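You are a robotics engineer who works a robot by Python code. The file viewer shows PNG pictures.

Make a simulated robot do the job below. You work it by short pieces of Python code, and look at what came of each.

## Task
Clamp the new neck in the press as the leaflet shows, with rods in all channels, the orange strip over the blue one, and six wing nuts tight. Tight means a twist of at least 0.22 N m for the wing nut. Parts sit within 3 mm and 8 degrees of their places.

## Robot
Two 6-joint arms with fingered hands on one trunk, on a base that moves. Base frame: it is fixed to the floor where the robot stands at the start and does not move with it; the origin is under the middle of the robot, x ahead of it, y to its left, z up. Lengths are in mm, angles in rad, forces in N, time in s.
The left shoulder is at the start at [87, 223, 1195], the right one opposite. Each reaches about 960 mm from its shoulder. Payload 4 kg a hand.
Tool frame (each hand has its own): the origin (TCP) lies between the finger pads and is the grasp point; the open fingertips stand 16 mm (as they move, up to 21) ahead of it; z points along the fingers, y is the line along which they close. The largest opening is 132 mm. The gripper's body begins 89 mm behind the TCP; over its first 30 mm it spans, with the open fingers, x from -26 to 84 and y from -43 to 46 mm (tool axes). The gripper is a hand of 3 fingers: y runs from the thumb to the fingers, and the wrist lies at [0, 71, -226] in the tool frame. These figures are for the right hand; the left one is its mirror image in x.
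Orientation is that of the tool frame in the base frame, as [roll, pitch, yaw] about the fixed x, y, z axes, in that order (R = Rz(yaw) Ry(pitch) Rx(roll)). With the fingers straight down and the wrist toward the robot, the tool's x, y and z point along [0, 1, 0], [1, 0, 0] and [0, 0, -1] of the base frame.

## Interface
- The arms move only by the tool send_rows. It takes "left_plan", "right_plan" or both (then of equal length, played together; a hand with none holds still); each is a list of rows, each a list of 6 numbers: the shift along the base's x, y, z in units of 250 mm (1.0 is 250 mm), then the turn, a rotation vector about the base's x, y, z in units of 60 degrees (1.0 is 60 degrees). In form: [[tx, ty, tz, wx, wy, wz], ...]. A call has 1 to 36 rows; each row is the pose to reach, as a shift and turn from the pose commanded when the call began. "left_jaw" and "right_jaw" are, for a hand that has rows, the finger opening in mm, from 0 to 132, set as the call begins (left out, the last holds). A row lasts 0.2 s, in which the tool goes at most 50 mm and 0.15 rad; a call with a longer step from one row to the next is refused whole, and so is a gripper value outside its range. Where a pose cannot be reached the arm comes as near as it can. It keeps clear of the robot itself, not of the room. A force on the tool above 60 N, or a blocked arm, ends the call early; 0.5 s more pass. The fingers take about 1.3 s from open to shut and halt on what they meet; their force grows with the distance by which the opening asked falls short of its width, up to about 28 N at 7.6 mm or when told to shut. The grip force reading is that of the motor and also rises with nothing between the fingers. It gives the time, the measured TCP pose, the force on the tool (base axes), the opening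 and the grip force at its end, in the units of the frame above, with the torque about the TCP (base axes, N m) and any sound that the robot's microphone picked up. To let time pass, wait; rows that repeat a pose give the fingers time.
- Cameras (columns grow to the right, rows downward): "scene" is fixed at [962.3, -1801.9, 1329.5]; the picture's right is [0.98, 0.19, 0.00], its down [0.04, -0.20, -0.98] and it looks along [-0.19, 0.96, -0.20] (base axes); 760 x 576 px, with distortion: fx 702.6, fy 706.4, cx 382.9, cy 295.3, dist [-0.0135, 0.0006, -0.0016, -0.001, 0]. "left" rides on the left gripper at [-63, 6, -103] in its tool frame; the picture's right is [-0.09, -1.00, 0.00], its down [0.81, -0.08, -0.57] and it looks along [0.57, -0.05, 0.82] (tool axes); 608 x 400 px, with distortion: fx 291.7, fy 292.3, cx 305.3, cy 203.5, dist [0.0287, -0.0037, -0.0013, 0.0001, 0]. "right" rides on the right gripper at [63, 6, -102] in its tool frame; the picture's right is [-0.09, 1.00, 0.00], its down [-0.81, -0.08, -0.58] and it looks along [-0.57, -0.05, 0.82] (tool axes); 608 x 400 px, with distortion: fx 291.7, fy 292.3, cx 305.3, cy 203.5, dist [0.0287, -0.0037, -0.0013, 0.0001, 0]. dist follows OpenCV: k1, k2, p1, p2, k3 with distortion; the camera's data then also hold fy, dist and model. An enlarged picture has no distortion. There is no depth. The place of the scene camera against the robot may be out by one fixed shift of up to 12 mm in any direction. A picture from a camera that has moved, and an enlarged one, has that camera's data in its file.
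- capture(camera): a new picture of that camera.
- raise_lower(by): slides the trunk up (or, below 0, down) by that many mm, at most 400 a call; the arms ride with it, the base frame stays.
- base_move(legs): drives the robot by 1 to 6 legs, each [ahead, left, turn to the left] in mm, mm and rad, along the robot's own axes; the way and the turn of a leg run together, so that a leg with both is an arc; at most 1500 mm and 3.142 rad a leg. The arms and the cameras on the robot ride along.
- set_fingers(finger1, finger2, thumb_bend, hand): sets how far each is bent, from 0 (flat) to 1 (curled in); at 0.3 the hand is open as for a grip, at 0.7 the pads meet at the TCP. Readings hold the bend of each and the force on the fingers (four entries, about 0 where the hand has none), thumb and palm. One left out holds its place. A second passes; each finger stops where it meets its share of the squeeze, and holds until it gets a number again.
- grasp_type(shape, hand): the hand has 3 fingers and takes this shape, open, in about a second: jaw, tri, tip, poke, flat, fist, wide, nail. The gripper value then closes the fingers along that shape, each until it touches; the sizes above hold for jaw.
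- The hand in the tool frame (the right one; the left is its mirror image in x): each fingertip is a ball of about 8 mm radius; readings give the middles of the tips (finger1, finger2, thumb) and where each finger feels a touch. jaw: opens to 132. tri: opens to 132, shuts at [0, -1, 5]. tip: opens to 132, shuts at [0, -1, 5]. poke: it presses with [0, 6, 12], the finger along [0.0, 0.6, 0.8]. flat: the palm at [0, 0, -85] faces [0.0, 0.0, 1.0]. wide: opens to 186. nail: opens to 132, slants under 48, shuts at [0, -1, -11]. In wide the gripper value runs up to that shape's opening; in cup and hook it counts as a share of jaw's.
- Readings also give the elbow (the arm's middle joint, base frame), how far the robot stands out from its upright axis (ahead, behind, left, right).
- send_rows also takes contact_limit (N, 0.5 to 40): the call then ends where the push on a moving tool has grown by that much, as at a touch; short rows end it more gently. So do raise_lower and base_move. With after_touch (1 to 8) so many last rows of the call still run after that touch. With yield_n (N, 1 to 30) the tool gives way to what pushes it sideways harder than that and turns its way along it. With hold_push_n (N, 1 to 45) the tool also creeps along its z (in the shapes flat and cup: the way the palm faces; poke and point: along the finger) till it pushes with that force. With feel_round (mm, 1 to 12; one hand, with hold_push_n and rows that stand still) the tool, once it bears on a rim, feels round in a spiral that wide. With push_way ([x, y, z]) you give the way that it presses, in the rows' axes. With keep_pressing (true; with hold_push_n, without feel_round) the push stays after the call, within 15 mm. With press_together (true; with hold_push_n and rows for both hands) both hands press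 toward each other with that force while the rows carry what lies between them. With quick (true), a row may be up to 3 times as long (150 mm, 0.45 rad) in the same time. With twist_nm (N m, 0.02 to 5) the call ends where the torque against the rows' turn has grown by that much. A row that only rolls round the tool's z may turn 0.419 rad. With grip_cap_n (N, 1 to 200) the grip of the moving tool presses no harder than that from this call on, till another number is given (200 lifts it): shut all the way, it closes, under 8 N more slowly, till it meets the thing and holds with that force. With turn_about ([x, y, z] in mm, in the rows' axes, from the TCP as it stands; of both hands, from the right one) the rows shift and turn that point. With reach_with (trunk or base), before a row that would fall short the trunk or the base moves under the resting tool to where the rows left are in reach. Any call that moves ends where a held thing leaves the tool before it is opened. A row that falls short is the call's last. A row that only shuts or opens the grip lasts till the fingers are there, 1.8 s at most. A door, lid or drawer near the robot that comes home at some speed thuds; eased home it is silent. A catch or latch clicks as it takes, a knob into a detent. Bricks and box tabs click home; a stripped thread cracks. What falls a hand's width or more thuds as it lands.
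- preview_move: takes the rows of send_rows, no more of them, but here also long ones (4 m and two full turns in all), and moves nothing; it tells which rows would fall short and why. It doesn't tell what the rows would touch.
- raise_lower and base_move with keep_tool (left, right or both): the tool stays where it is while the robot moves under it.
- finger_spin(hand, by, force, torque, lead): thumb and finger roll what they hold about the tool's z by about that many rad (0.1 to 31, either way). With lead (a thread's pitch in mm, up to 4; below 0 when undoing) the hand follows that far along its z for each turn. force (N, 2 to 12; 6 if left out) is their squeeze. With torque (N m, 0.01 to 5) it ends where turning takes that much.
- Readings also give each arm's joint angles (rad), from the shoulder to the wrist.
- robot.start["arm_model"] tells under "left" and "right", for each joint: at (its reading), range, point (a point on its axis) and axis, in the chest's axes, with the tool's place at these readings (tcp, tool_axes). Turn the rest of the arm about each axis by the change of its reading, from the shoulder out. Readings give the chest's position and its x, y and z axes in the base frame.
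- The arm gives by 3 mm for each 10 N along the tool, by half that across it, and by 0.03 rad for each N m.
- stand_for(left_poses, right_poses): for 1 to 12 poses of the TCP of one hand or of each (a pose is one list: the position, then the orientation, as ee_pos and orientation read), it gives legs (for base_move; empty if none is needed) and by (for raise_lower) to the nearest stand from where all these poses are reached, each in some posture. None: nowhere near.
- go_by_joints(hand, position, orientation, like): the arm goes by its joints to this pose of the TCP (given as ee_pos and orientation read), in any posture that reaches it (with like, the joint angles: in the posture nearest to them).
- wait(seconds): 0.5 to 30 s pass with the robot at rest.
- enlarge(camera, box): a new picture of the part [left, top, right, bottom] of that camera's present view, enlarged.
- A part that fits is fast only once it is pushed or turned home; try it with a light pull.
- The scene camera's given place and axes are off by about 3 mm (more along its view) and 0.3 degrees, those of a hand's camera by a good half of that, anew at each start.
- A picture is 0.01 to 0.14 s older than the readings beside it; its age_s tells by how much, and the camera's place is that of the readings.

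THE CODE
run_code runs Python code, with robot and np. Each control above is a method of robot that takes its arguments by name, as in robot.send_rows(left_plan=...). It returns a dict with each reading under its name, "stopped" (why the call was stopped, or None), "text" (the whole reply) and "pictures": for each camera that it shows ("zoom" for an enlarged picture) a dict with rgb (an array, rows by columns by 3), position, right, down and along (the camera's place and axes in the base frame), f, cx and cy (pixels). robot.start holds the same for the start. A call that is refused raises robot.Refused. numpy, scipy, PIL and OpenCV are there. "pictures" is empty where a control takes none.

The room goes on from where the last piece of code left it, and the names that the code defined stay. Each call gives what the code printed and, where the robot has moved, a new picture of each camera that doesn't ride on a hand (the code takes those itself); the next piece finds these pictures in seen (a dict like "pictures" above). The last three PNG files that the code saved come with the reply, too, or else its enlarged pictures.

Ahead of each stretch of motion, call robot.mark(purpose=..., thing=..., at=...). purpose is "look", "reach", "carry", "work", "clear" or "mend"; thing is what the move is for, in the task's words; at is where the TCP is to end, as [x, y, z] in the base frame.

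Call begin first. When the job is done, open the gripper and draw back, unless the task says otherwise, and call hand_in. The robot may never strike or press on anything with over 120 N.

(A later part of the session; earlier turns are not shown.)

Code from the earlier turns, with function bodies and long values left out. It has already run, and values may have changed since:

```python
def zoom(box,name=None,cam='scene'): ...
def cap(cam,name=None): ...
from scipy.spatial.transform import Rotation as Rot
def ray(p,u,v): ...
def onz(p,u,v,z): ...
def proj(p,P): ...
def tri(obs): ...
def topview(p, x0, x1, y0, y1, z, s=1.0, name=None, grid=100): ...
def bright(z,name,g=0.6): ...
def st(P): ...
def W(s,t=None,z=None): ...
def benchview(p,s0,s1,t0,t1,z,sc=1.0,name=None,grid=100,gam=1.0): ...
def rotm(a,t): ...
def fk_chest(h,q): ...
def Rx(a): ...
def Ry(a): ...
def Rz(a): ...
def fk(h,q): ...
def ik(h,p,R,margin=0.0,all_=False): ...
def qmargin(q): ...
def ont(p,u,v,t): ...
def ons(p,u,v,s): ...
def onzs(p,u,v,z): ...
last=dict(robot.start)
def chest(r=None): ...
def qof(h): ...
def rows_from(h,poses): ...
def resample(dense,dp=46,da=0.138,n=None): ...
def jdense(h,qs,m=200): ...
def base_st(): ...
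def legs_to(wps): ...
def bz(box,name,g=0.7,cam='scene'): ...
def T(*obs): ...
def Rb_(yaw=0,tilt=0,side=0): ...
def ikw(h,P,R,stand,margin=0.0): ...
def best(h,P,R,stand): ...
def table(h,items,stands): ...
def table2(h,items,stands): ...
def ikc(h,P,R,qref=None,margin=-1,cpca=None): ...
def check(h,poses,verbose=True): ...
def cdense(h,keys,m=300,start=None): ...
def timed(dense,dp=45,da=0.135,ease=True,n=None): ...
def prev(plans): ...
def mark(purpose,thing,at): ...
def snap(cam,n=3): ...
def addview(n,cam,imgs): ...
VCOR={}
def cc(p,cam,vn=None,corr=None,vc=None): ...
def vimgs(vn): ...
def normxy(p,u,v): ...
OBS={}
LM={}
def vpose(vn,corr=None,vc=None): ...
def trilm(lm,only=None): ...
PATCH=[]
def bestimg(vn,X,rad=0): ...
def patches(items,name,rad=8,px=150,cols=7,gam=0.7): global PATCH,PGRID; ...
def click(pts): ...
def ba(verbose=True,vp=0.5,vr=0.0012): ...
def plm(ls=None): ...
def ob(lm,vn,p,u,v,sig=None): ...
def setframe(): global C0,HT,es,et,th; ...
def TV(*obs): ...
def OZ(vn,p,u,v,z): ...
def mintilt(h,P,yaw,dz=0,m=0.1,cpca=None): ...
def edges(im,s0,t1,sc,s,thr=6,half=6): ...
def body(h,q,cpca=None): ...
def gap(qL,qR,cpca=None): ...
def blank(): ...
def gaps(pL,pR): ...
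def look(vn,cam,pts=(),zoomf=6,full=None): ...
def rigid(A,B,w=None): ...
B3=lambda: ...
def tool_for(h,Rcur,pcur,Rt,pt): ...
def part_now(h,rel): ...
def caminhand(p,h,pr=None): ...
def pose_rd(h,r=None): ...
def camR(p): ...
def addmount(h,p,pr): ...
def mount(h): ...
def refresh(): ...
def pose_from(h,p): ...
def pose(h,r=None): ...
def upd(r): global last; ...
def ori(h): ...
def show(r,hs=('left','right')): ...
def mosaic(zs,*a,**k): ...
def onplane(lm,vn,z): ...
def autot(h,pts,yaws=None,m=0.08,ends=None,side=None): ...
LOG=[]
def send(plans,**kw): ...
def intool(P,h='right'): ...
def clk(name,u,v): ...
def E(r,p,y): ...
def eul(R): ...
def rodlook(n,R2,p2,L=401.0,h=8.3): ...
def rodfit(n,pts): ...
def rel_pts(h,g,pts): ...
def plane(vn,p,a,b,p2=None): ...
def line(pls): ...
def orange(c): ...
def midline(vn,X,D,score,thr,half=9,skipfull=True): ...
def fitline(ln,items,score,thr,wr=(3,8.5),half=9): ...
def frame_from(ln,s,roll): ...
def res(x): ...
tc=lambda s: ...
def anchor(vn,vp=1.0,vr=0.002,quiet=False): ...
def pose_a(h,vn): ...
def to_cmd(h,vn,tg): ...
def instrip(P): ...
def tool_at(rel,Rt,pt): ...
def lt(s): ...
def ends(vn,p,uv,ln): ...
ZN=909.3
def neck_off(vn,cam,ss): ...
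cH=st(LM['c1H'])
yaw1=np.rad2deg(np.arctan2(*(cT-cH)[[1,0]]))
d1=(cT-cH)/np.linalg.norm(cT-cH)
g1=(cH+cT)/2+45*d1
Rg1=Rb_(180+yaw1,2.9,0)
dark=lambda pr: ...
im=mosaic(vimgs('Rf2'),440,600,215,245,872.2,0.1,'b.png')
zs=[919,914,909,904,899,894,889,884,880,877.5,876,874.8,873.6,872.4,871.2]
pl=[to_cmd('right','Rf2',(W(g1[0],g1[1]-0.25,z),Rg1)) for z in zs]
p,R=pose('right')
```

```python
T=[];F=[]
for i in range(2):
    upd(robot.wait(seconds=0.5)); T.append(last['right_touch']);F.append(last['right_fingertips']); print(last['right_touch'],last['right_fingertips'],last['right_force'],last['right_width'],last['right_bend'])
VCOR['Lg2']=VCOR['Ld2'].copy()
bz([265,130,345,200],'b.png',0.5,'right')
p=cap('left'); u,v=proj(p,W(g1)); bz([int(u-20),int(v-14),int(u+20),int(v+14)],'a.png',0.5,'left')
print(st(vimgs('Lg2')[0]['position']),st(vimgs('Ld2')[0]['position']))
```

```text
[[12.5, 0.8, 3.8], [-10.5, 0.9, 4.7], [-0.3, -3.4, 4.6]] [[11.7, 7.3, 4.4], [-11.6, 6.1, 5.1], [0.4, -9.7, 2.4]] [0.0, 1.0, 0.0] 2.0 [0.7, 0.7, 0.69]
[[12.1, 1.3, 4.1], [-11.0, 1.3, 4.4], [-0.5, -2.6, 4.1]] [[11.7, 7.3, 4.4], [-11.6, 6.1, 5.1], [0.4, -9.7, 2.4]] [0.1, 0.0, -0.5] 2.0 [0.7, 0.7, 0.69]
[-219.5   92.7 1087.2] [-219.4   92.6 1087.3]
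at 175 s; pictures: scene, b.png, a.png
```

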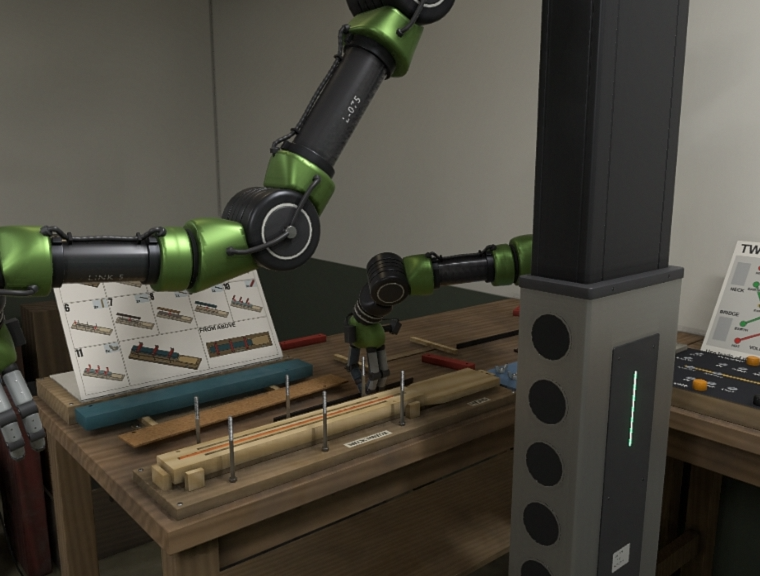

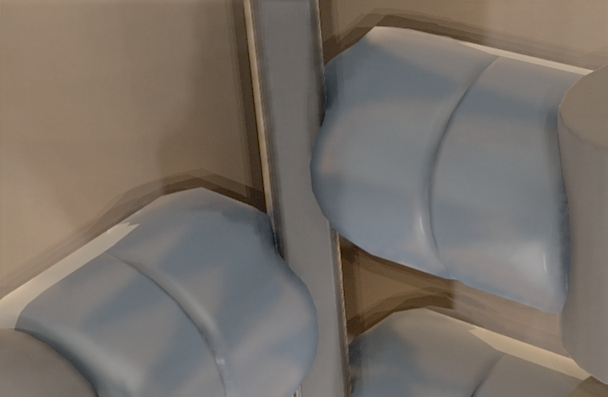

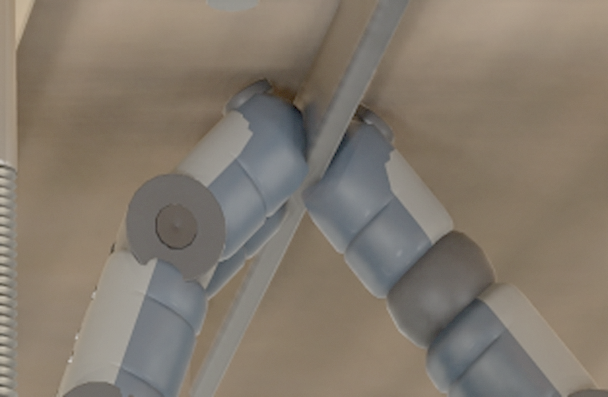

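```python
def RP(yaw,pitch,roll=0): return Rz(np.deg2rad(yaw))@Ry(-np.deg2rad(pitch))@Rx(np.deg2rad(roll))
G1=(W(511.1,230.8,874.3),pose('right')[1])
rel1=(G1,RP(yaw1,0),cH)
tF=lambda s:tc(s)+12.53; tN=lambda s:tc(s)-12.53
hov=tool_at(rel1,RP(-0.12,1.5),(100.8,tF(100),ZN+12+6)); print(st(hov[0]))
R0=G1[1]; Rl=tool_at(rel1,RP(-0.12,0),(0,0,0))[1]; hs=st(hov[0])
keys=[(W(511,231,925),R0),(W(495,222,990),R0),(W(440,180,1008),Rl),(W(370,135,1008),Rl),(W(hs[0]+8,hs[1]+1,985),Rl),hov]
pl=timed(cdense('right',keys),dp=36); m,q=check('right',pl); g=gaps([],pl); ok=prev({'right':pl})
print([st(p).round(0).tolist() for p,R in pl])
if ok and g>15:
    mark('carry','carbon rod',hov[0]+[0,0,-12]); r=send({'right':pl})
    print(last.get('right_touch'),last['right_finger forces'])
    R2,p2=part_now('right',rel1); rodlook('c1',R2,p2,L=340,h=12)
```

```text
[315.3 112.5 934.9]
  right: 13 rows, min margin 0.39 at 8, max dq 0.14, elbow z>= 1178, end q [-1.4, 0.33, 0.0, 1.21, -0.65, -1.46, -1.7]
  arm gap 41 at 10
every row is in reach
[[511.0, 231.0, 893.0], [511.0, 231.0, 926.0], [507.0, 229.0, 959.0], [495.0, 222.0, 990.0], [471.0, 204.0, 1003.0], [445.0, 184.0, 1008.0], [418.0, 165.0, 1008.0], [390.0, 147.0, 1008.0], [362.0, 131.0, 1007.0], [334.0, 117.0, 995.0], [318.0, 113.0, 968.0], [316.0, 113.0, 945.0], [315.0, 113.0, 935.0]]
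t 178.3 stopped: None base [ 581.8 -113.7] 0.1 chest z 1553.6
  right [314.81, 111.22, 936.91] yaw/tilt/side [179.39, 3.0, -1.4] F [-0.5, -0.0, 0.4] T [-0.02, -0.0, 0.0] w 1.5 gf 14.3 q [-1.41, 0.34, 0.0, 1.22, -0.65, -1.48, -1.7]
  >> ["right joints allow a turn about the tool's z of: [1.571, -1.047]"]
   miss right [-0.49, -1.32, 2.01] mrad [-1.4, -0.5, -10.4]
[[12.0, 0.6, 4.3], [-11.6, 0.9, 4.9], [-0.1, -2.8, 3.3]] [6.2, 6.3, 0.1, 0.1, 12.4, 0.0]
at 178 s; pictures: scene, a.png
```

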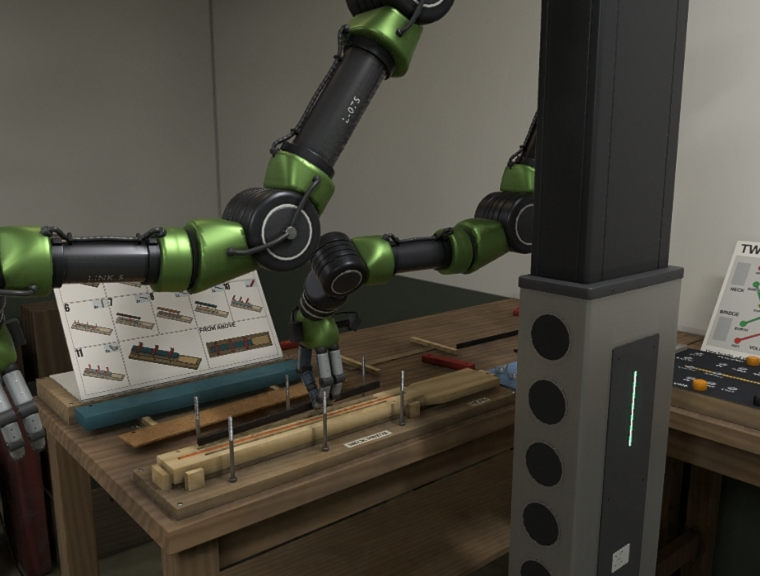

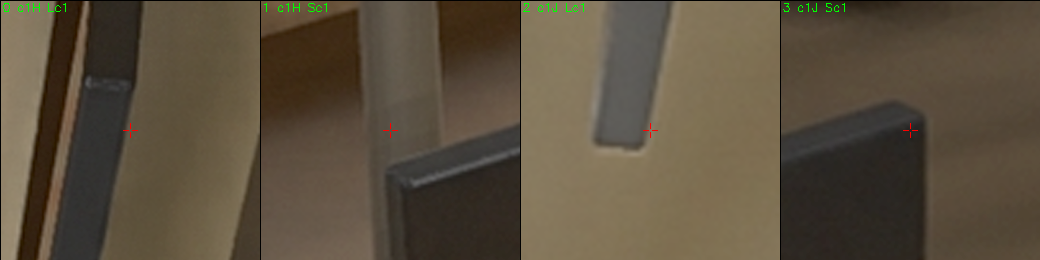

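```python
for k in [k for k in OBS if k[0] in('c1H','c1T')]: del OBS[k]
click([(108,82),(400,178),(619,146),(910,108)])
def same_as(vn,ref):
    "the camera has not moved: carry over the corrected pose of ref"
    from scipy.optimize import least_squares
    o0,R0=vpose(ref)
    def res(x):
        o,R=vpose(vn,None,x*[1,1,1,.002,.002,.002]); return np.r_[o-o0,300*Rot.from_matrix(R@R0.T).as_rotvec()]
    VCOR[vn]=least_squares(res,np.zeros(6)).x*[1,1,1,.002,.002,.002]
same_as('Lc1','Ld2'); same_as('Sc1','Sd2')
print(VCOR['Lc1'],VCOR['Ld2'])
H=st(trilm('c1H')); J=st(trilm('c1J')); print(H,J,np.linalg.norm(J-H),'tF',tF(H[0]),tF(J[0]))
LM['sFT']=W(439,tF(439),ZN); LM['sNT']=W(439,tN(439),ZN); LM['sNH']=W(97.8,tN(98),ZN)
LM['c1Hb']=W(H+[0.5,0,-12])
look('Lc1','left',[LM[k] for k in ('sFH','sNH','c1Hb','pA2','sNT','sFT')]); look('Sc1','scene',[LM[k] for k in ('sFH','sFT','c1Hb','sNT')])
patches([('sFH','Lc1'),('sNH','Lc1'),('c1Hb','Lc1'),('sNT','Lc1'),('sFH','Sc1'),('sFT','Sc1'),('c1Hb','Sc1'),('sNT','Sc1')],'a.png',rad=10,px=260,cols=4)
```

```text
[ 0.7 -0.4 -0.  -0.   0.   0. ] [ 0.6 -0.6 -0.  -0.   0.   0. ]
[100.8 113.7 925.2] [439.5 109.1 940.3] 339.1396642638691 tF 113.23537543402767 112.50700844669544
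at 178 s; pictures: a.png
```

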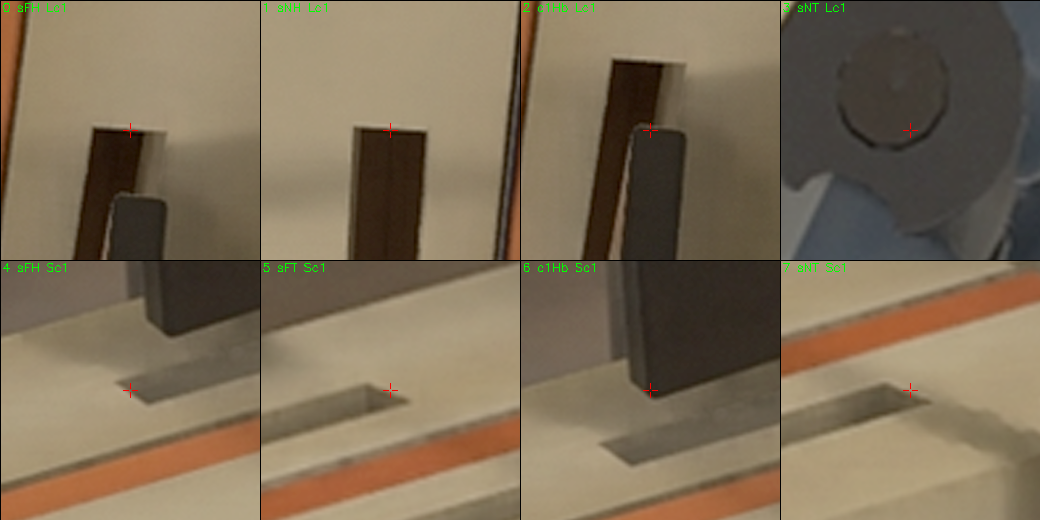

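```python
click([(660,127),(641,389),(130,129),(132,392)])
Hb=st(trilm('c1Hb')); print(Hb, st(trilm('sFH',only=['Lc1','Sc1'])))
def rodframe(H,J,Hb):
    d=(J-H)/np.linalg.norm(J-H); y0=np.cross([0,0,1.],d); y0/=np.linalg.norm(y0); n0=np.cross(d,y0)
    u=H-Hb; roll=np.arctan2(-u@y0,u@n0); Rr=np.stack([d,y0,n0],1)@Rx(roll)
    print('yaw',np.rad2deg(np.arctan2(d[1],d[0])).round(2),'pitch',np.rad2deg(np.arcsin(d[2])).round(2),'roll',np.rad2deg(roll).round(2),'h',np.linalg.norm(u).round(2)); return Rr
Rr=rodframe(H,J,Hb); rel1=(pose('right'),Rr,H)
print('rod top at grip', H+(st(pose('right')[0])[0]-H[0])/Rr[0,0]*Rr[:,0], st(pose('right')[0]))
```

```text
[100.9 114.4 913.1] [ 98.  113.2 909.1]
yaw -0.77 pitch 2.54 roll 3.51 h 12.09
rod top at grip [314.8 110.8 934.7] [314.8 111.2 936.9]
at 178 s; pictures: none, as the robot has not moved
```

```python
a=tool_at(rel1,RP(-0.12,2.8),(100.3,tF(100),ZN+12+3)); b=tool_at(rel1,RP(-0.12,2.8),(100.0,tF(100),ZN+12-8))
pl=[a,a]+[(a[0]+(b[0]-a[0])*f,b[1]) for f in (0.2,0.4,0.6,0.8,1)]
print(st(b[0])); g=gaps([],pl)
r=send({'right':pl},contact_limit=2.5)
print(last.get('right_touch'),last['right_finger forces'])
def rodlook2(n,rel,L=340,ref=('Ld2','Sd2')):
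    R2,p2=part_now('right',rel)
    for k,v in (('H',(0,0,0)),('J',(L,0,0))): LM[n+k]=W(R2@np.array(v)+p2)
    look('L'+n,'left',[LM[n+'H'],LM[n+'J']]); look('S'+n,'scene',[LM[n+'H'],LM[n+'J']])
    same_as('L'+n,ref[0]); same_as('S'+n,ref[1])
    patches([(n+'H','L'+n),(n+'H','S'+n),(n+'J','L'+n),(n+'J','S'+n)],'a.png',rad=10,px=260,cols=4)
rodlook2('c1b',rel1)
```

```text
[314.  113.3 925.9]
  arm gap 46 at 0
t 180.2 stopped: None base [ 581.7 -113.6] 0.1 chest z 1553.6
  right [313.22, 114.53, 924.8] yaw/tilt/side [-179.83, 6.42, -1.46] F [-0.6, -0.4, 1.5] T [-0.03, 0.05, 0.0] w 1.0 gf 13.2 q [-1.37, 0.35, 0.0, 1.17, -0.58, -1.43, -1.72]
  >> ["right joints allow a turn about the tool's z of: [1.745, -1.047]"]
   miss right [-0.8, 1.2, -1.12] mrad [1.5, 3.4, 5.3]
[[11.6, 1.1, 3.5], [-11.2, 0.7, 5.5], [-0.1, -4.2, 5.6]] [5.7, 7.1, 0.1, 0.0, 13.5, 0.1]
at 180 s; pictures: scene, a.png
```

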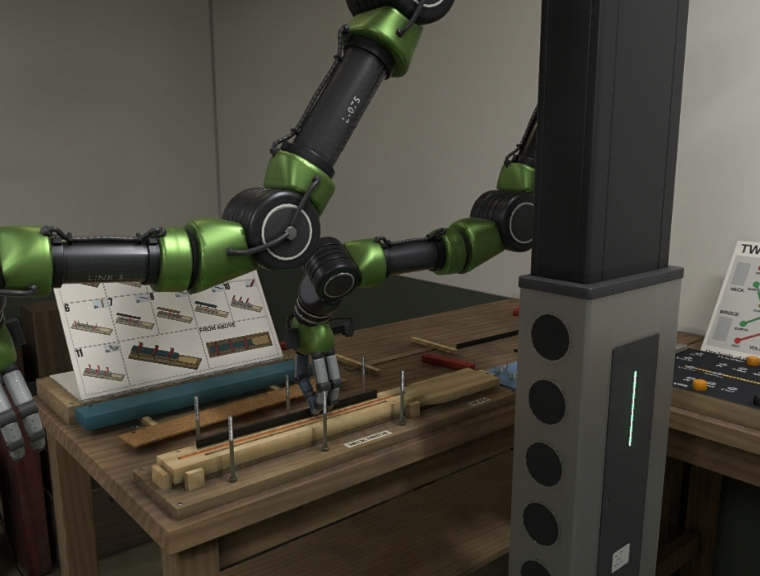

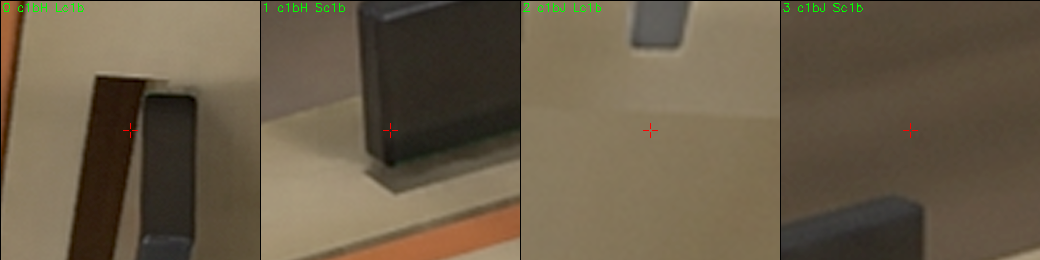

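```python
click([(166,242),(372,3),(657,46),(907,202)])
for k in 'HJ': LM['c1b'+k]=trilm('c1b'+k)
LM['c1bHb']=LM['c1bH']-[0,0,12]
look('Lc1b','left',[LM['c1bH'],LM['c1bJ'],LM['c1bHb']]); look('Sc1b','scene',[LM['c1bH'],LM['c1bJ'],LM['c1bHb']])
patches([(k,v) for v in ('Lc1b','Sc1b') for k in ('c1bH','c1bHb','c1bJ')],'a.png',rad=8,px=260,cols=3)
p=cap('left'); u,v=proj(p,W(314,113,920)); bz([int(u-24),int(v-16),int(u+24),int(v+16)],'b.png',0.5,'left')
bz([245,110,365,210],'c.png',0.5,'right')
```

```text
at 180 s; pictures: a.png, b.png, c.png
```

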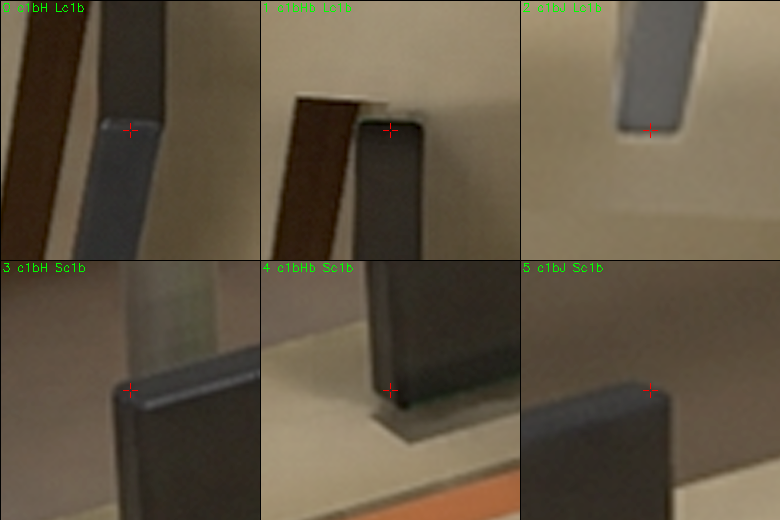

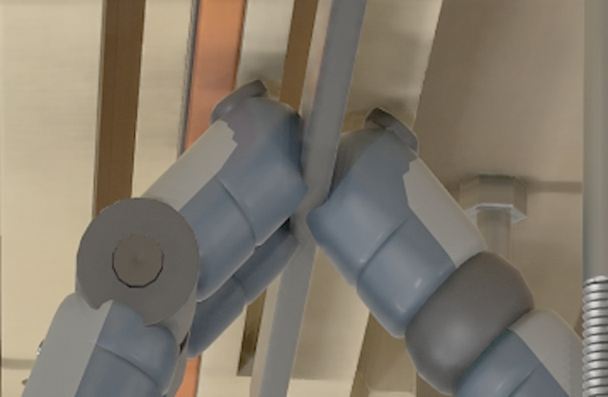

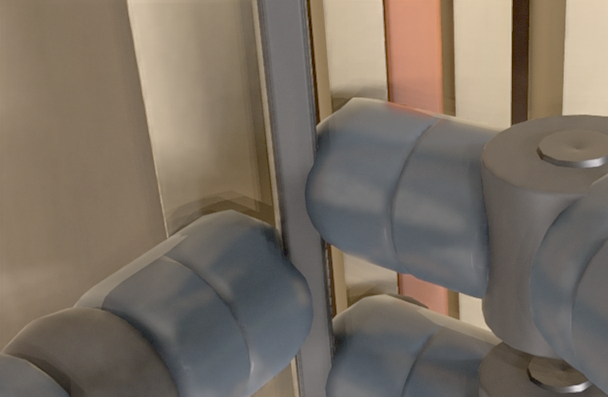

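```python
click([(131,122),(391,122),(650,130),(130,395),(390,400),(651,388)])
H,Hb,J=[st(trilm('c1b'+k)) for k in ('H','Hb','J')]; print(H,Hb,J,np.linalg.norm(J-H))
Rr=rodframe(H,J,Hb)
print('rod top at grip', H+(st(pose('right')[0])[0]-H[0])/Rr[0,0]*Rr[:,0], st(pose('right')[0]),tF(314))
print(last['right_fingertips'])
for h,b_,tg,aft,stp in LOG[-40:]:
    if stp is None and np.linalg.norm(b_[0]-tg[0])<30: print(h,(st(tg[0])-st(b_[0])).round(1),(st(aft[0])-st(tg[0])).round(1))
```

```text
[ 99.6 116.5 921.6] [ 99.6 116.4 909.4] [438.8 114.6 922.6] 339.1533865539199
yaw -0.32 pitch 0.17 roll -0.1 h 12.18
rod top at grip [313.2 115.3 922.2] [313.2 114.5 924.8] 112.7769
[[11.7, 7.3, 4.4], [-11.6, 6.1, 5.1], [0.4, -9.7, 2.4]]
right [ -0.2   1.8 -12.3] [-0.4  0.3  0.7]
right [-0.9 -0.6 -1.6] [-0.4  0.4  0.5]
right [0. 0. 0.] [ 0.4  0.  -0.1]
right [0. 0. 0.] [-0.1  0.2  0. ]
right [ 0.  0. 24.] [-0.   1.2  1. ]
right [  7.5 -13.4 -13.3] [-0.7 -0.4 -1. ]
right [0.  0.  0.8] [-0.1  0.5 -0.8]
right [ 0.  0. 14.] [ 0.6 -1.7  0.7]
right [ -0.6   0.9 -15.6] [-0.5  1.3  1.1]
right [0. 0. 0.] [0.1 0.2 2.7]
right [ 0.   0.7 12. ] [ 0.2 -0.3 -1.9]
left [  3.    4.3 -12.6] [-2.1  0.  -0.9]
left [ 0.4  0.7 -0.9] [ 0.3 -0.5  1.5]
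left [-18.5   3.7 -10. ] [-1.4  0.8  0.4]
left [3.6 0.  0. ] [ 1.4  0.4 -1.1]
left [0. 0. 0.] [0.  0.1 0.1]
right [0.  0.  0.4] [ 1.7  0.4 -0.3]
right [ 0.  0. 22.] [ 0.1 -2.1  0.3]
right [-12.   -1.5  -8. ] [-0.2  0.5 -0.4]
right [ 0.  0. -1.] [ 0.5 -0.5 -1.4]
right [ -0.8   2.1 -11. ] [-0.8  1.2 -1.1]
at 180 s; pictures: none, as the robot has not moved
```

```python
rel1=(pose('right'),Rr,H)
a=tool_at(rel1,RP(-0.12,0.17),(99.9,tF(100),ZN+12+1.8)); b=tool_at(rel1,RP(-0.12,1.3),(99.9,tF(100),ZN+12-2.6))
def lerp(a,b,f): return (a[0]+(b[0]-a[0])*f,Rot.from_rotvec(f*Rot.from_matrix(b[1]@a[1].T).as_rotvec()).as_matrix()@a[1])
pl=[lerp(pose('right'),a,0.5),a,a]+[lerp(a,b,f) for f in (0.33,0.67,1)]
print(st(a[0]),st(b[0]))
r=send({'right':pl},contact_limit=3)
print(last.get('right_touch'),last['right_finger forces'])
def rodlook2(n,rel,L=339.2,ref=('Ld2','Sd2'),ch='sFH'):
    R2,p2=part_now('right',rel)
    for k,v in (('H',(0,0,0)),('J',(L,0,0))): LM[n+k]=W(R2@np.array(v)+p2)
    look('L'+n,'left',[LM[n+'H'],LM[n+'J'],LM[ch]]); look('S'+n,'scene',[LM[n+'H'],LM[n+'J'],LM[ch]])
    same_as('L'+n,ref[0]); same_as('S'+n,ref[1])
    patches([(k,c+n) for c in 'LS' for k in (n+'H',ch,n+'J')],'a.png',rad=10,px=260,cols=3)
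rodlook2('c1c',rel1)
```

```text
[313.5 112.  926.3] [313.4 112.  926.1]
t 181.9 stopped: None base [ 581.7 -113.6] 0.1 chest z 1553.6
  right [315.37, 110.93, 925.91] yaw/tilt/side [-179.63, 6.37, -2.81] F [-0.1, 0.7, 0.4] T [0.02, 0.08, 0.01] w 0.9 gf 14.5 q [-1.38, 0.36, 0.0, 1.15, -0.59, -1.45, -1.73]
  >> ["right joints allow a turn about the tool's z of: [1.571, -1.047]"]
   miss right [1.95, -1.1, -0.24] mrad [-0.7, -3.6, 2.6]
[[12.8, 0.6, 4.9], [-11.1, 1.1, 4.5], [0.1, -3.4, 3.9]] [5.8, 6.7, 0.0, 0.0, 12.5, 0.1]
at 182 s; pictures: scene, a.png
```

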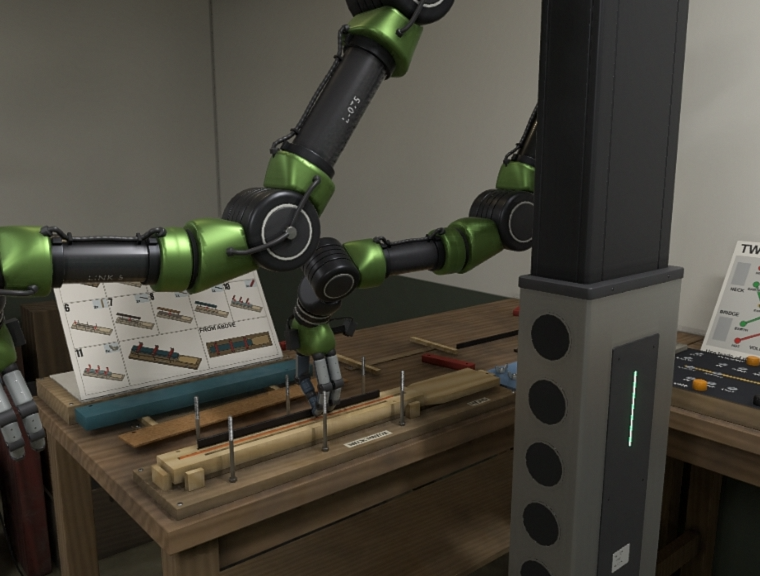

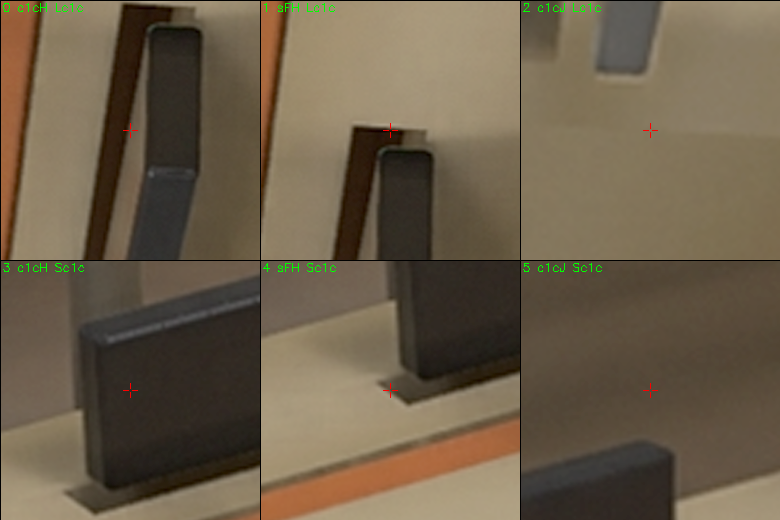

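```python
click([(171,171),(93,334),(621,72),(659,447)])
H,J=[st(trilm('c1c'+k)) for k in ('H','J')]
LM['c1cHb']=W(H-[0,0,12]); patches([('c1cHb','Lc1c'),('c1cHb','Sc1c')],'a.png',rad=8,px=260,cols=2)
print(H,J,np.linalg.norm(J-H),tF(H[0]),tF(J[0]))
d=(J-H)/np.linalg.norm(J-H); print('at grip',H+(315-H[0])/d[0]*d,tF(315))
```

```text
[100.6 114.7 921.6] [439.7 109.2 923. ] 339.21681691918417 113.23577926342955 112.50656532854431
at grip [315.  111.3 922.5] 112.77475
at 182 s; pictures: a.png
```

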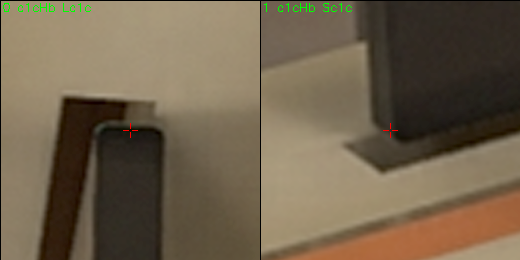

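```python
Rr=rodframe(H,J,H-[0,0,12]); rel1=(pose('right'),Rr,H)
b=tool_at(rel1,RP(-0.12,1.3),(100.2,tF(100)-0.5,ZN+12-3.4))
pl=[lerp(pose('right'),b,f) for f in (0.25,0.5,0.75,1)]
print(st(b[0]))
r=send({'right':pl},contact_limit=3)
print(last.get('right_touch'),last['right_finger forces'])
rodlook2('c1d',rel1)
```

```text
yaw -0.93 pitch 0.23 roll 0.0 h 12.0
[314.9 112.  926.2]
t 183.4 stopped: None base [ 581.7 -113.6] 0.1 chest z 1553.5
  right [313.23, 110.77, 925.99] yaw/tilt/side [-179.34, 6.3, -4.23] F [-0.0, 0.2, 0.0] T [-0.02, 0.02, -0.02] w 0.9 gf 13.5 q [-1.38, 0.38, 0.0, 1.12, -0.59, -1.45, -1.74]
  >> ["right joints allow a turn about the tool's z of: [1.396, -1.047]"]
   miss right [-1.69, -1.2, -0.23] mrad [1.7, -6.0, -6.3]
[[11.9, 0.2, 4.9], [-11.4, 1.2, 5.6], [-0.7, -2.9, 3.7]] [5.7, 6.5, 0.0, 0.2, 12.6, 0.1]
at 183 s; pictures: scene, a.png
```

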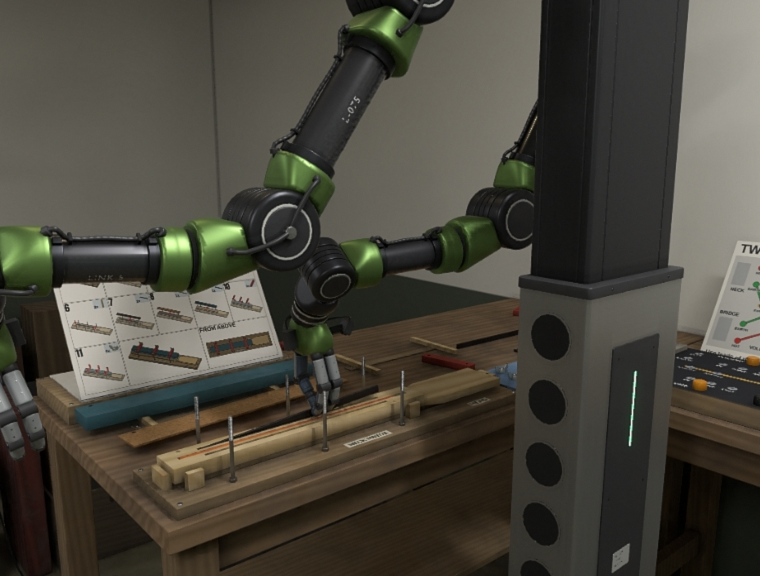

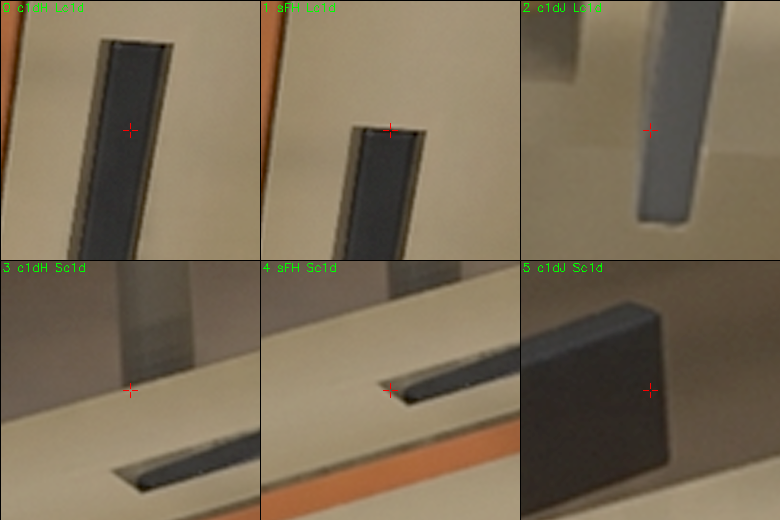

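```python
click([(663,220),(645,307)])
J=st(trilm('c1dJ')); print(J)
LM['c1dH']=W(98.6,tF(99),ZN-0.5); LM['c1dJb']=W(J+[0.8,0,-12])
look('Lc1d','left',[LM['c1dJb'],LM['sFT']]); look('Sc1d','scene',[LM['c1dJb'],LM['sFT']])
patches([(k,c+'c1d') for c in 'LS' for k in ('c1dH','c1dJb','sFT')],'a.png',rad=6,px=300,cols=3,gam=0.5)
```

```text
[438.3 111.5 932.2]
at 183 s; pictures: a.png
```

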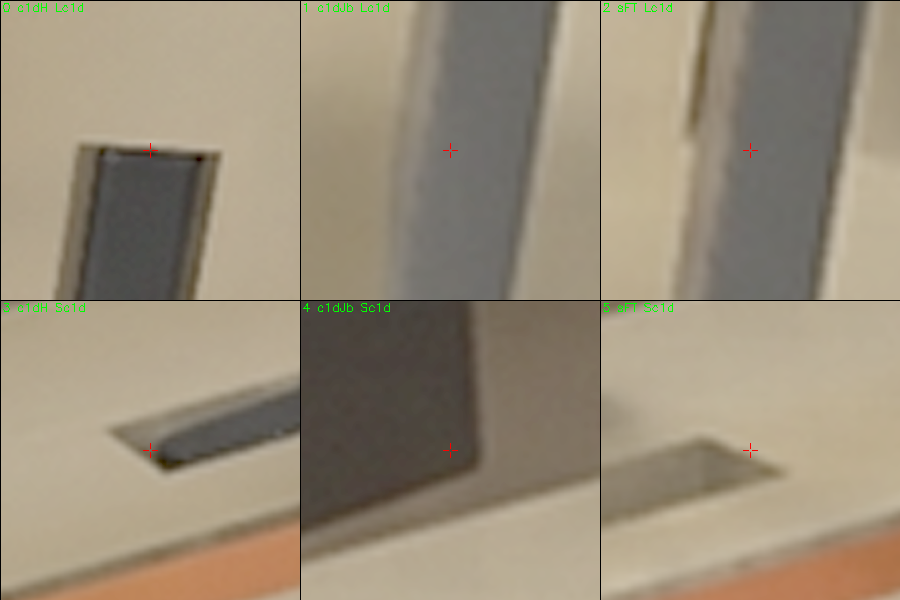

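```python
p,R=pose('right'); b=(W(st(p)+[-1.6,0.7,-1.8]),R)
pl=[lerp((p,R),b,f) for f in (0.34,0.67,1)]
r=send({'right':pl},contact_limit=3)
print(last.get('right_touch'),last['right_finger forces'])
n='c1e'; LM[n+'H']=W(98.0,tF(98),ZN); LM[n+'J']=W(437.5,112,929)
look('L'+n,'left',[LM[n+'H'],LM[n+'J']]); look('S'+n,'scene',[LM[n+'H'],LM[n+'J']]); same_as('L'+n,'Ld2'); same_as('S'+n,'Sd2')
patches([(k,c+n) for c in 'LS' for k in (n+'H',n+'J')],'a.png',rad=6,px=300,cols=4,gam=0.5)
```

```text
t 184.4 stopped: None base [ 581.8 -113.7] 0.1 chest z 1553.6
  right [312.44, 112.84, 925.58] yaw/tilt/side [-179.26, 6.31, -4.24] F [0.4, -1.1, 2.8] T [0.03, 0.03, 0.01] w 0.9 gf 14.0 q [-1.38, 0.39, 0.0, 1.11, -0.59, -1.45, -1.74]
  >> ["right joints allow a turn about the tool's z of: [1.222, -1.047]"]
   miss right [0.81, 1.37, 1.39] mrad [-0.1, -0.2, 1.4]
[[11.9, 0.6, 3.1], [-10.7, 1.1, 5.5], [-0.6, -4.2, 5.1]] [6.2, 7.2, 0.0, 0.0, 16.0, 0.1]
at 184 s; pictures: scene, a.png
```

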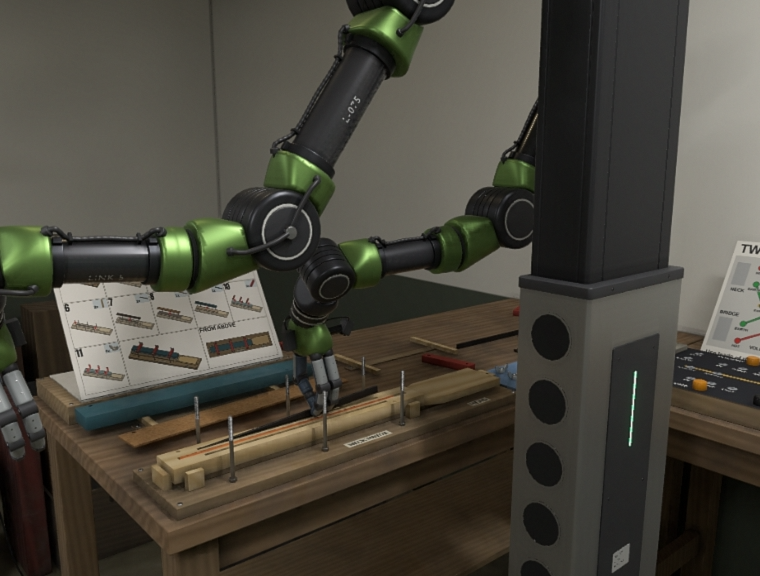

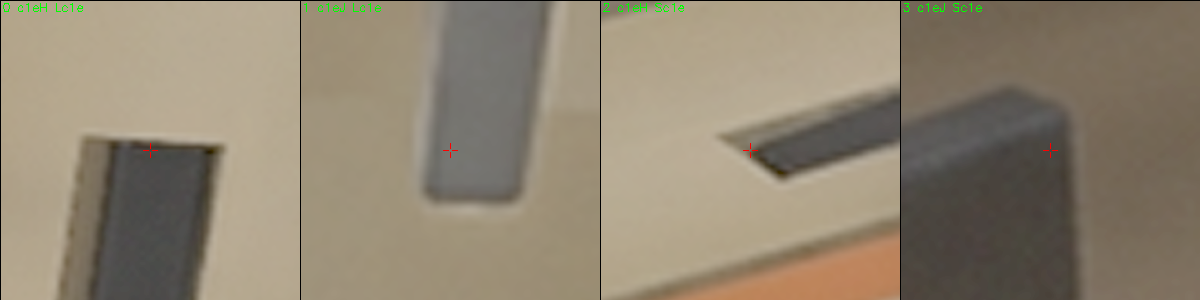

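```python
p,R=pose('right')
mark('clear','carbon rod',p+[0,0,15])
r=send({'right':[(p,R),(p+[0,0,0.5],R),(p+[0,0,1],R)]},right_jaw=12)
print(r['text'][-300:])
n='c1f'
look('L'+n,'left',[LM['sFH'],LM['sFT']]); look('S'+n,'scene',[LM['sFH'],LM['sFT']]); same_as('L'+n,'Ld2'); same_as('S'+n,'Sd2')
patches([(k,c+n) for c in 'LS' for k in ('sFH','sFT')],'a.png',rad=12,px=300,cols=4,gam=0.5)
```

```text
t 185.8 stopped: None base [ 581.7 -113.6] 0.1 chest z 1553.6
  right [311.87, 112.72, 925.8] yaw/tilt/side [-179.25, 6.28, -4.21] F [-0.7, -1.8, 2.5] T [0.02, 0.0, -0.04] w 13.1 gf 0.0 q [-1.38, 0.39, 0.0, 1.11, -0.59, -1.45, -1.74]
  >> ["right joints allow a turn about the tool's z of: [1.222, -1.047]"]
   miss right [-0.57, -0.12, -0.78] mrad [0.4, 0.5, 0.1]
out the tool's z of: [1.222, -1.047]
trunk travel left (down, up): [-806.0, 34.0]
robot x, y, heading: [993.2, -681.4, 2.472]
stands out: [290.0, 290.0, 833.0, 303.0]
chest position: [990.2, -681.8, 1553.6]
chest axes: [[-0.7826, 0.6226, -0.0006], [-0.6226, -0.7826, -0.0025], [-0.002, -0.0016, 1.0]]
at 186 s; pictures: scene, a.png
```

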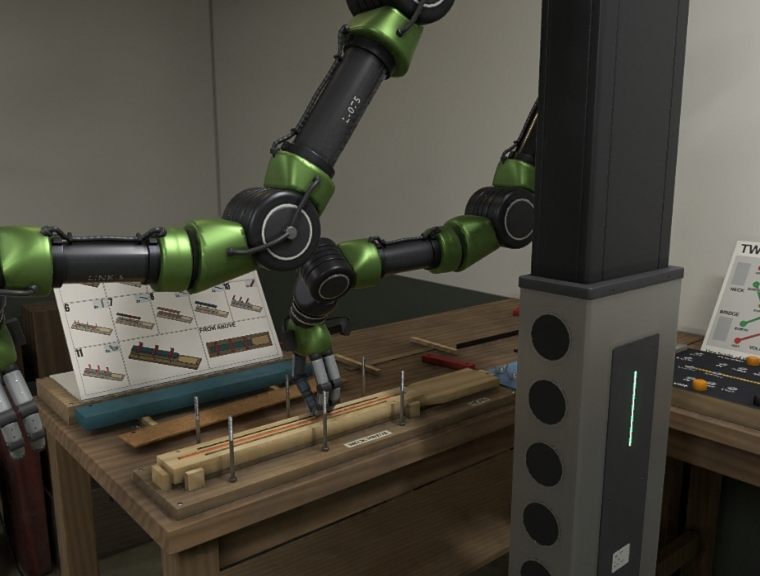

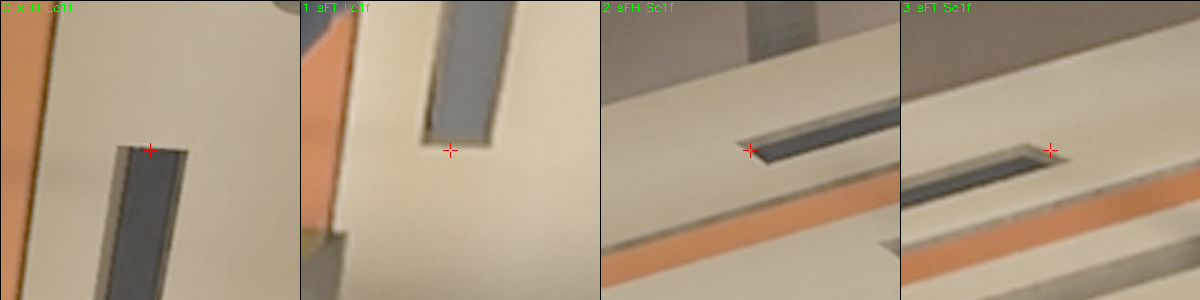

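```python
print(robot.start['arm_model']['right'].keys() if isinstance(robot.start['arm_model']['right'],dict) else '')
am=robot.start['arm_model']['right']
try: print([j['range'] for j in am['joints']])
except Exception as e: print(am)
mosaic(vimgs('S'),850,1470,0,560,866,0.6,'a.png'); mosaic(vimgs('Re'),720,1470,0,560,866,0.6,'b.png')
```

```text
dict_keys(['at', 'range', 'point', 'axis', 'slides', 'tcp', 'tool_axes'])
{'at': [0.08238, 1.64078, 0.0, 2.15653, 0.0267, 1.76226, 0.0103], 'range': [[-1.8675, 1.8675], [-1.15192, 2.16421], [0.0, 0.0], [0.03491, 2.56563], [-2.86234, 2.86234], [-2.00713, 2.00713], [-3.00197, 3.00197]], 'point': [[87.5, -176.3, 104.2], [86.9, -179.9, 0.7], [198.8, -188.8, 8.2], [457.5, -208.2, 63.6], [421.6, -201.4, 173.6], [281.3, -183.4, 358.2], [234.7, -183.3, 306.0]], 'axis': [[-0.0058, -0.0343, -0.9994], [-0.0821, -0.996, 0.0347], [0.0, 0.0, 0.0], [-0.0821, -0.996, 0.0347], [-0.6031, 0.0774, 0.7939], [-0.0609, -0.9968, 0.0509], [-0.666, 0.0026, -0.746]], 'slides': [False, False, False, False, False, False, False], 'tcp': [203.4, -191.0, 135.1], 'tool_axes': [[0.0686, 0.996, -0.0577], [0.9971, -0.0703, -0.0288], [-0.0327, -0.0556, -0.9979]]}
at 186 s; pictures: a.png, b.png
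```

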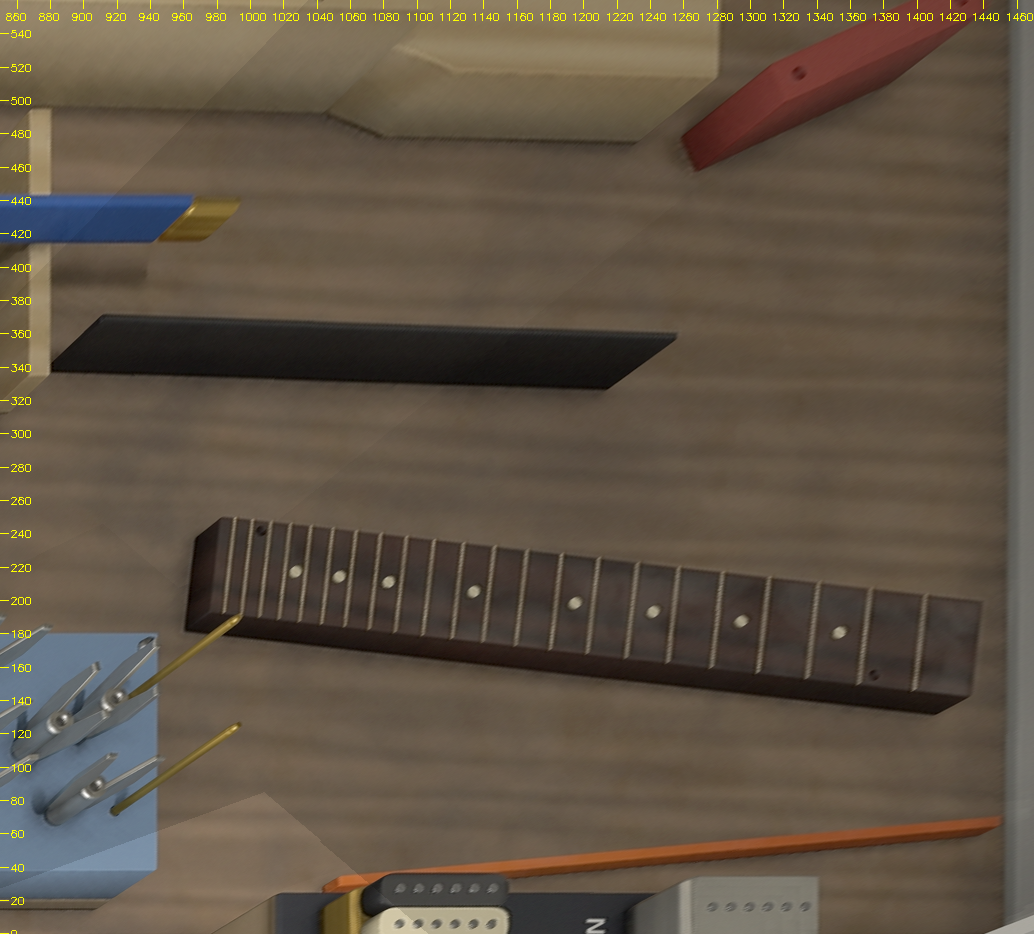

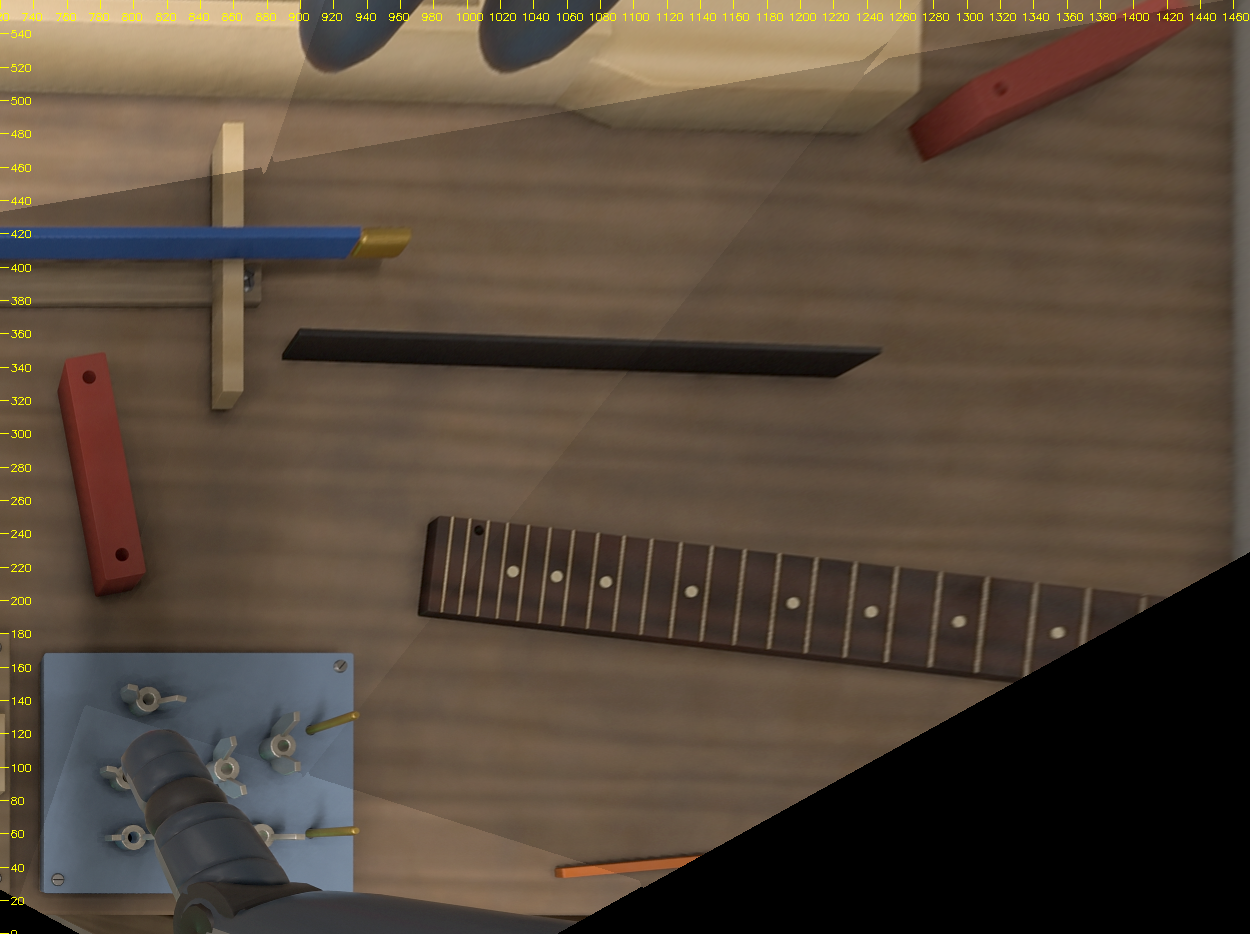

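```python
LM['c2H']=W(894,353,872); LM['c2T']=W(1234,343,872); LM['fA']=W(1007,242,866); LM['fB']=W(1374,155,866)
LM['p1']=W(904,119,895); LM['p2']=W(903,58,895)
patches([(k,v) for v in ('S','Re') for k in ('c2H','c2T','fA','fB','p1','p2')],'a.png',rad=16,px=200,cols=6)
print([(i,x[0],x[1]) for i,x in enumerate(PATCH)])
```

```text
[(0, 'c2H', 'S'), (1, 'c2T', 'S'), (2, 'fA', 'S'), (3, 'fB', 'S'), (4, 'p1', 'S'), (5, 'p2', 'S'), (6, 'c2H', 'Re'), (7, 'c2T', 'Re'), (8, 'fA', 'Re'), (9, 'p1', 'Re'), (10, 'p2', 'Re')]
at 186 s; pictures: a.png
```

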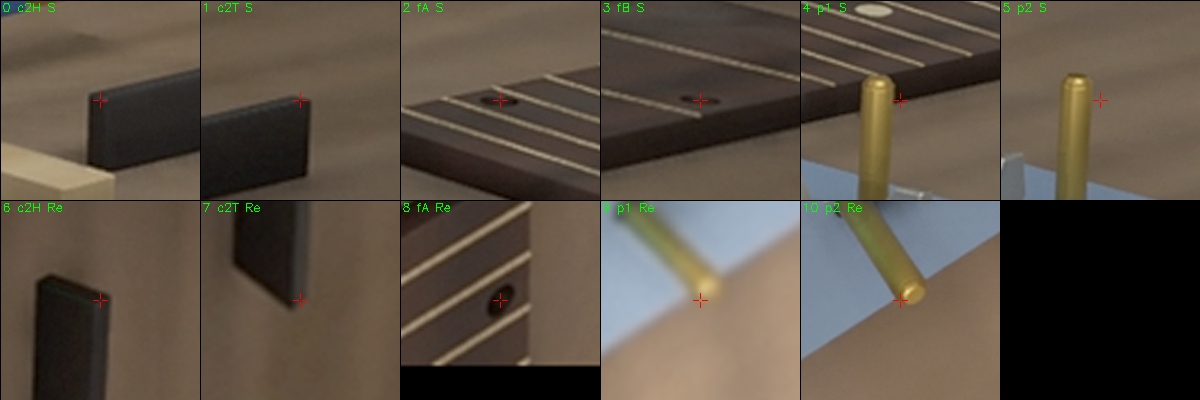

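```python
click([(98,97),(302,99),(500,100),(700,100),(877,77),(1076,77),(102,297),(298,307),(500,301),(708,287),(914,293)])
for k in ('c2H','c2T','fA','p1','p2'): LM[k]=trilm(k); print(k,st(LM[k]).round(2))
LM['fB']=onplane('fB','S',st(LM['fA'])[2]); print(st(LM['fB']),np.linalg.norm(LM['fB']-LM['fA']),np.linalg.norm(LM['pA2']-LM['pB2']),np.linalg.norm(LM['corkA']-LM['corkB']))
cH2=st(LM['c2H']); cT2=st(LM['c2T']); d2=(cT2-cH2)/np.linalg.norm(cT2-cH2); print(np.linalg.norm(cT2-cH2))
yaw2=np.rad2deg(np.arctan2(d2[1],d2[0])); g2=cT2-215*d2; print(yaw2,g2)
for nm,P,R in (('g2',(g2[0],g2[1],874),Rb_(yaw2,5)),('g2up',(g2[0],g2[1],925),Rb_(yaw2,5)),('g2hi',(g2[0]-30,g2[1],1000),Rb_(yaw2,5)),('mid',(750,300,1005),Rb_(70,5)),('mid',(600,230,1005),Rb_(120,5)),('mid',(450,150,1005),Rb_(165,5)),('end',(313,88,1005),Rb_(180,5))):
    qq=ikc('right',W(*P),R); print(nm,None if qq is None else (round(qmargin(qq),2),qq.round(2).tolist()))
```

```text
c2H [893.  352.5 872.8]
c2T [1232.5  341.2  873. ]
fA [1007.1  242.   866. ]
p1 [897.6 119.1 899.9]
p2 [899.1  60.  899.2]
[1473.6  108.2  866. ] 485.21573890830103 377.55248614645626 377.5511824634168
339.69269500345047
-1.8974551966197275 [1017.6  348.3  872.9]
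g2 (np.float64(0.09), [0.47, 0.33, 0.0, 1.04, -0.26, -1.92, -0.46])
g2up (np.float64(-0.08), [0.47, 0.29, 0.0, 1.25, -0.28, -2.08, -0.5])
g2hi (np.float64(-0.32), [0.41, 0.25, 0.0, 1.53, -0.29, -2.33, -0.52])
mid (np.float64(-0.14), [-0.28, -0.04, 0.0, 1.89, -0.59, -2.15, -1.2])
mid (np.float64(0.05), [-0.8, -0.1, 0.0, 1.95, -0.64, -1.96, -1.51])
mid (np.float64(0.26), [-1.22, 0.03, 0.0, 1.82, -0.62, -1.74, -1.8])
end (np.float64(0.36), [-1.43, 0.31, 0.0, 1.46, -0.61, -1.65, -1.79])
at 186 s; pictures: none, as the robot has not moved
```

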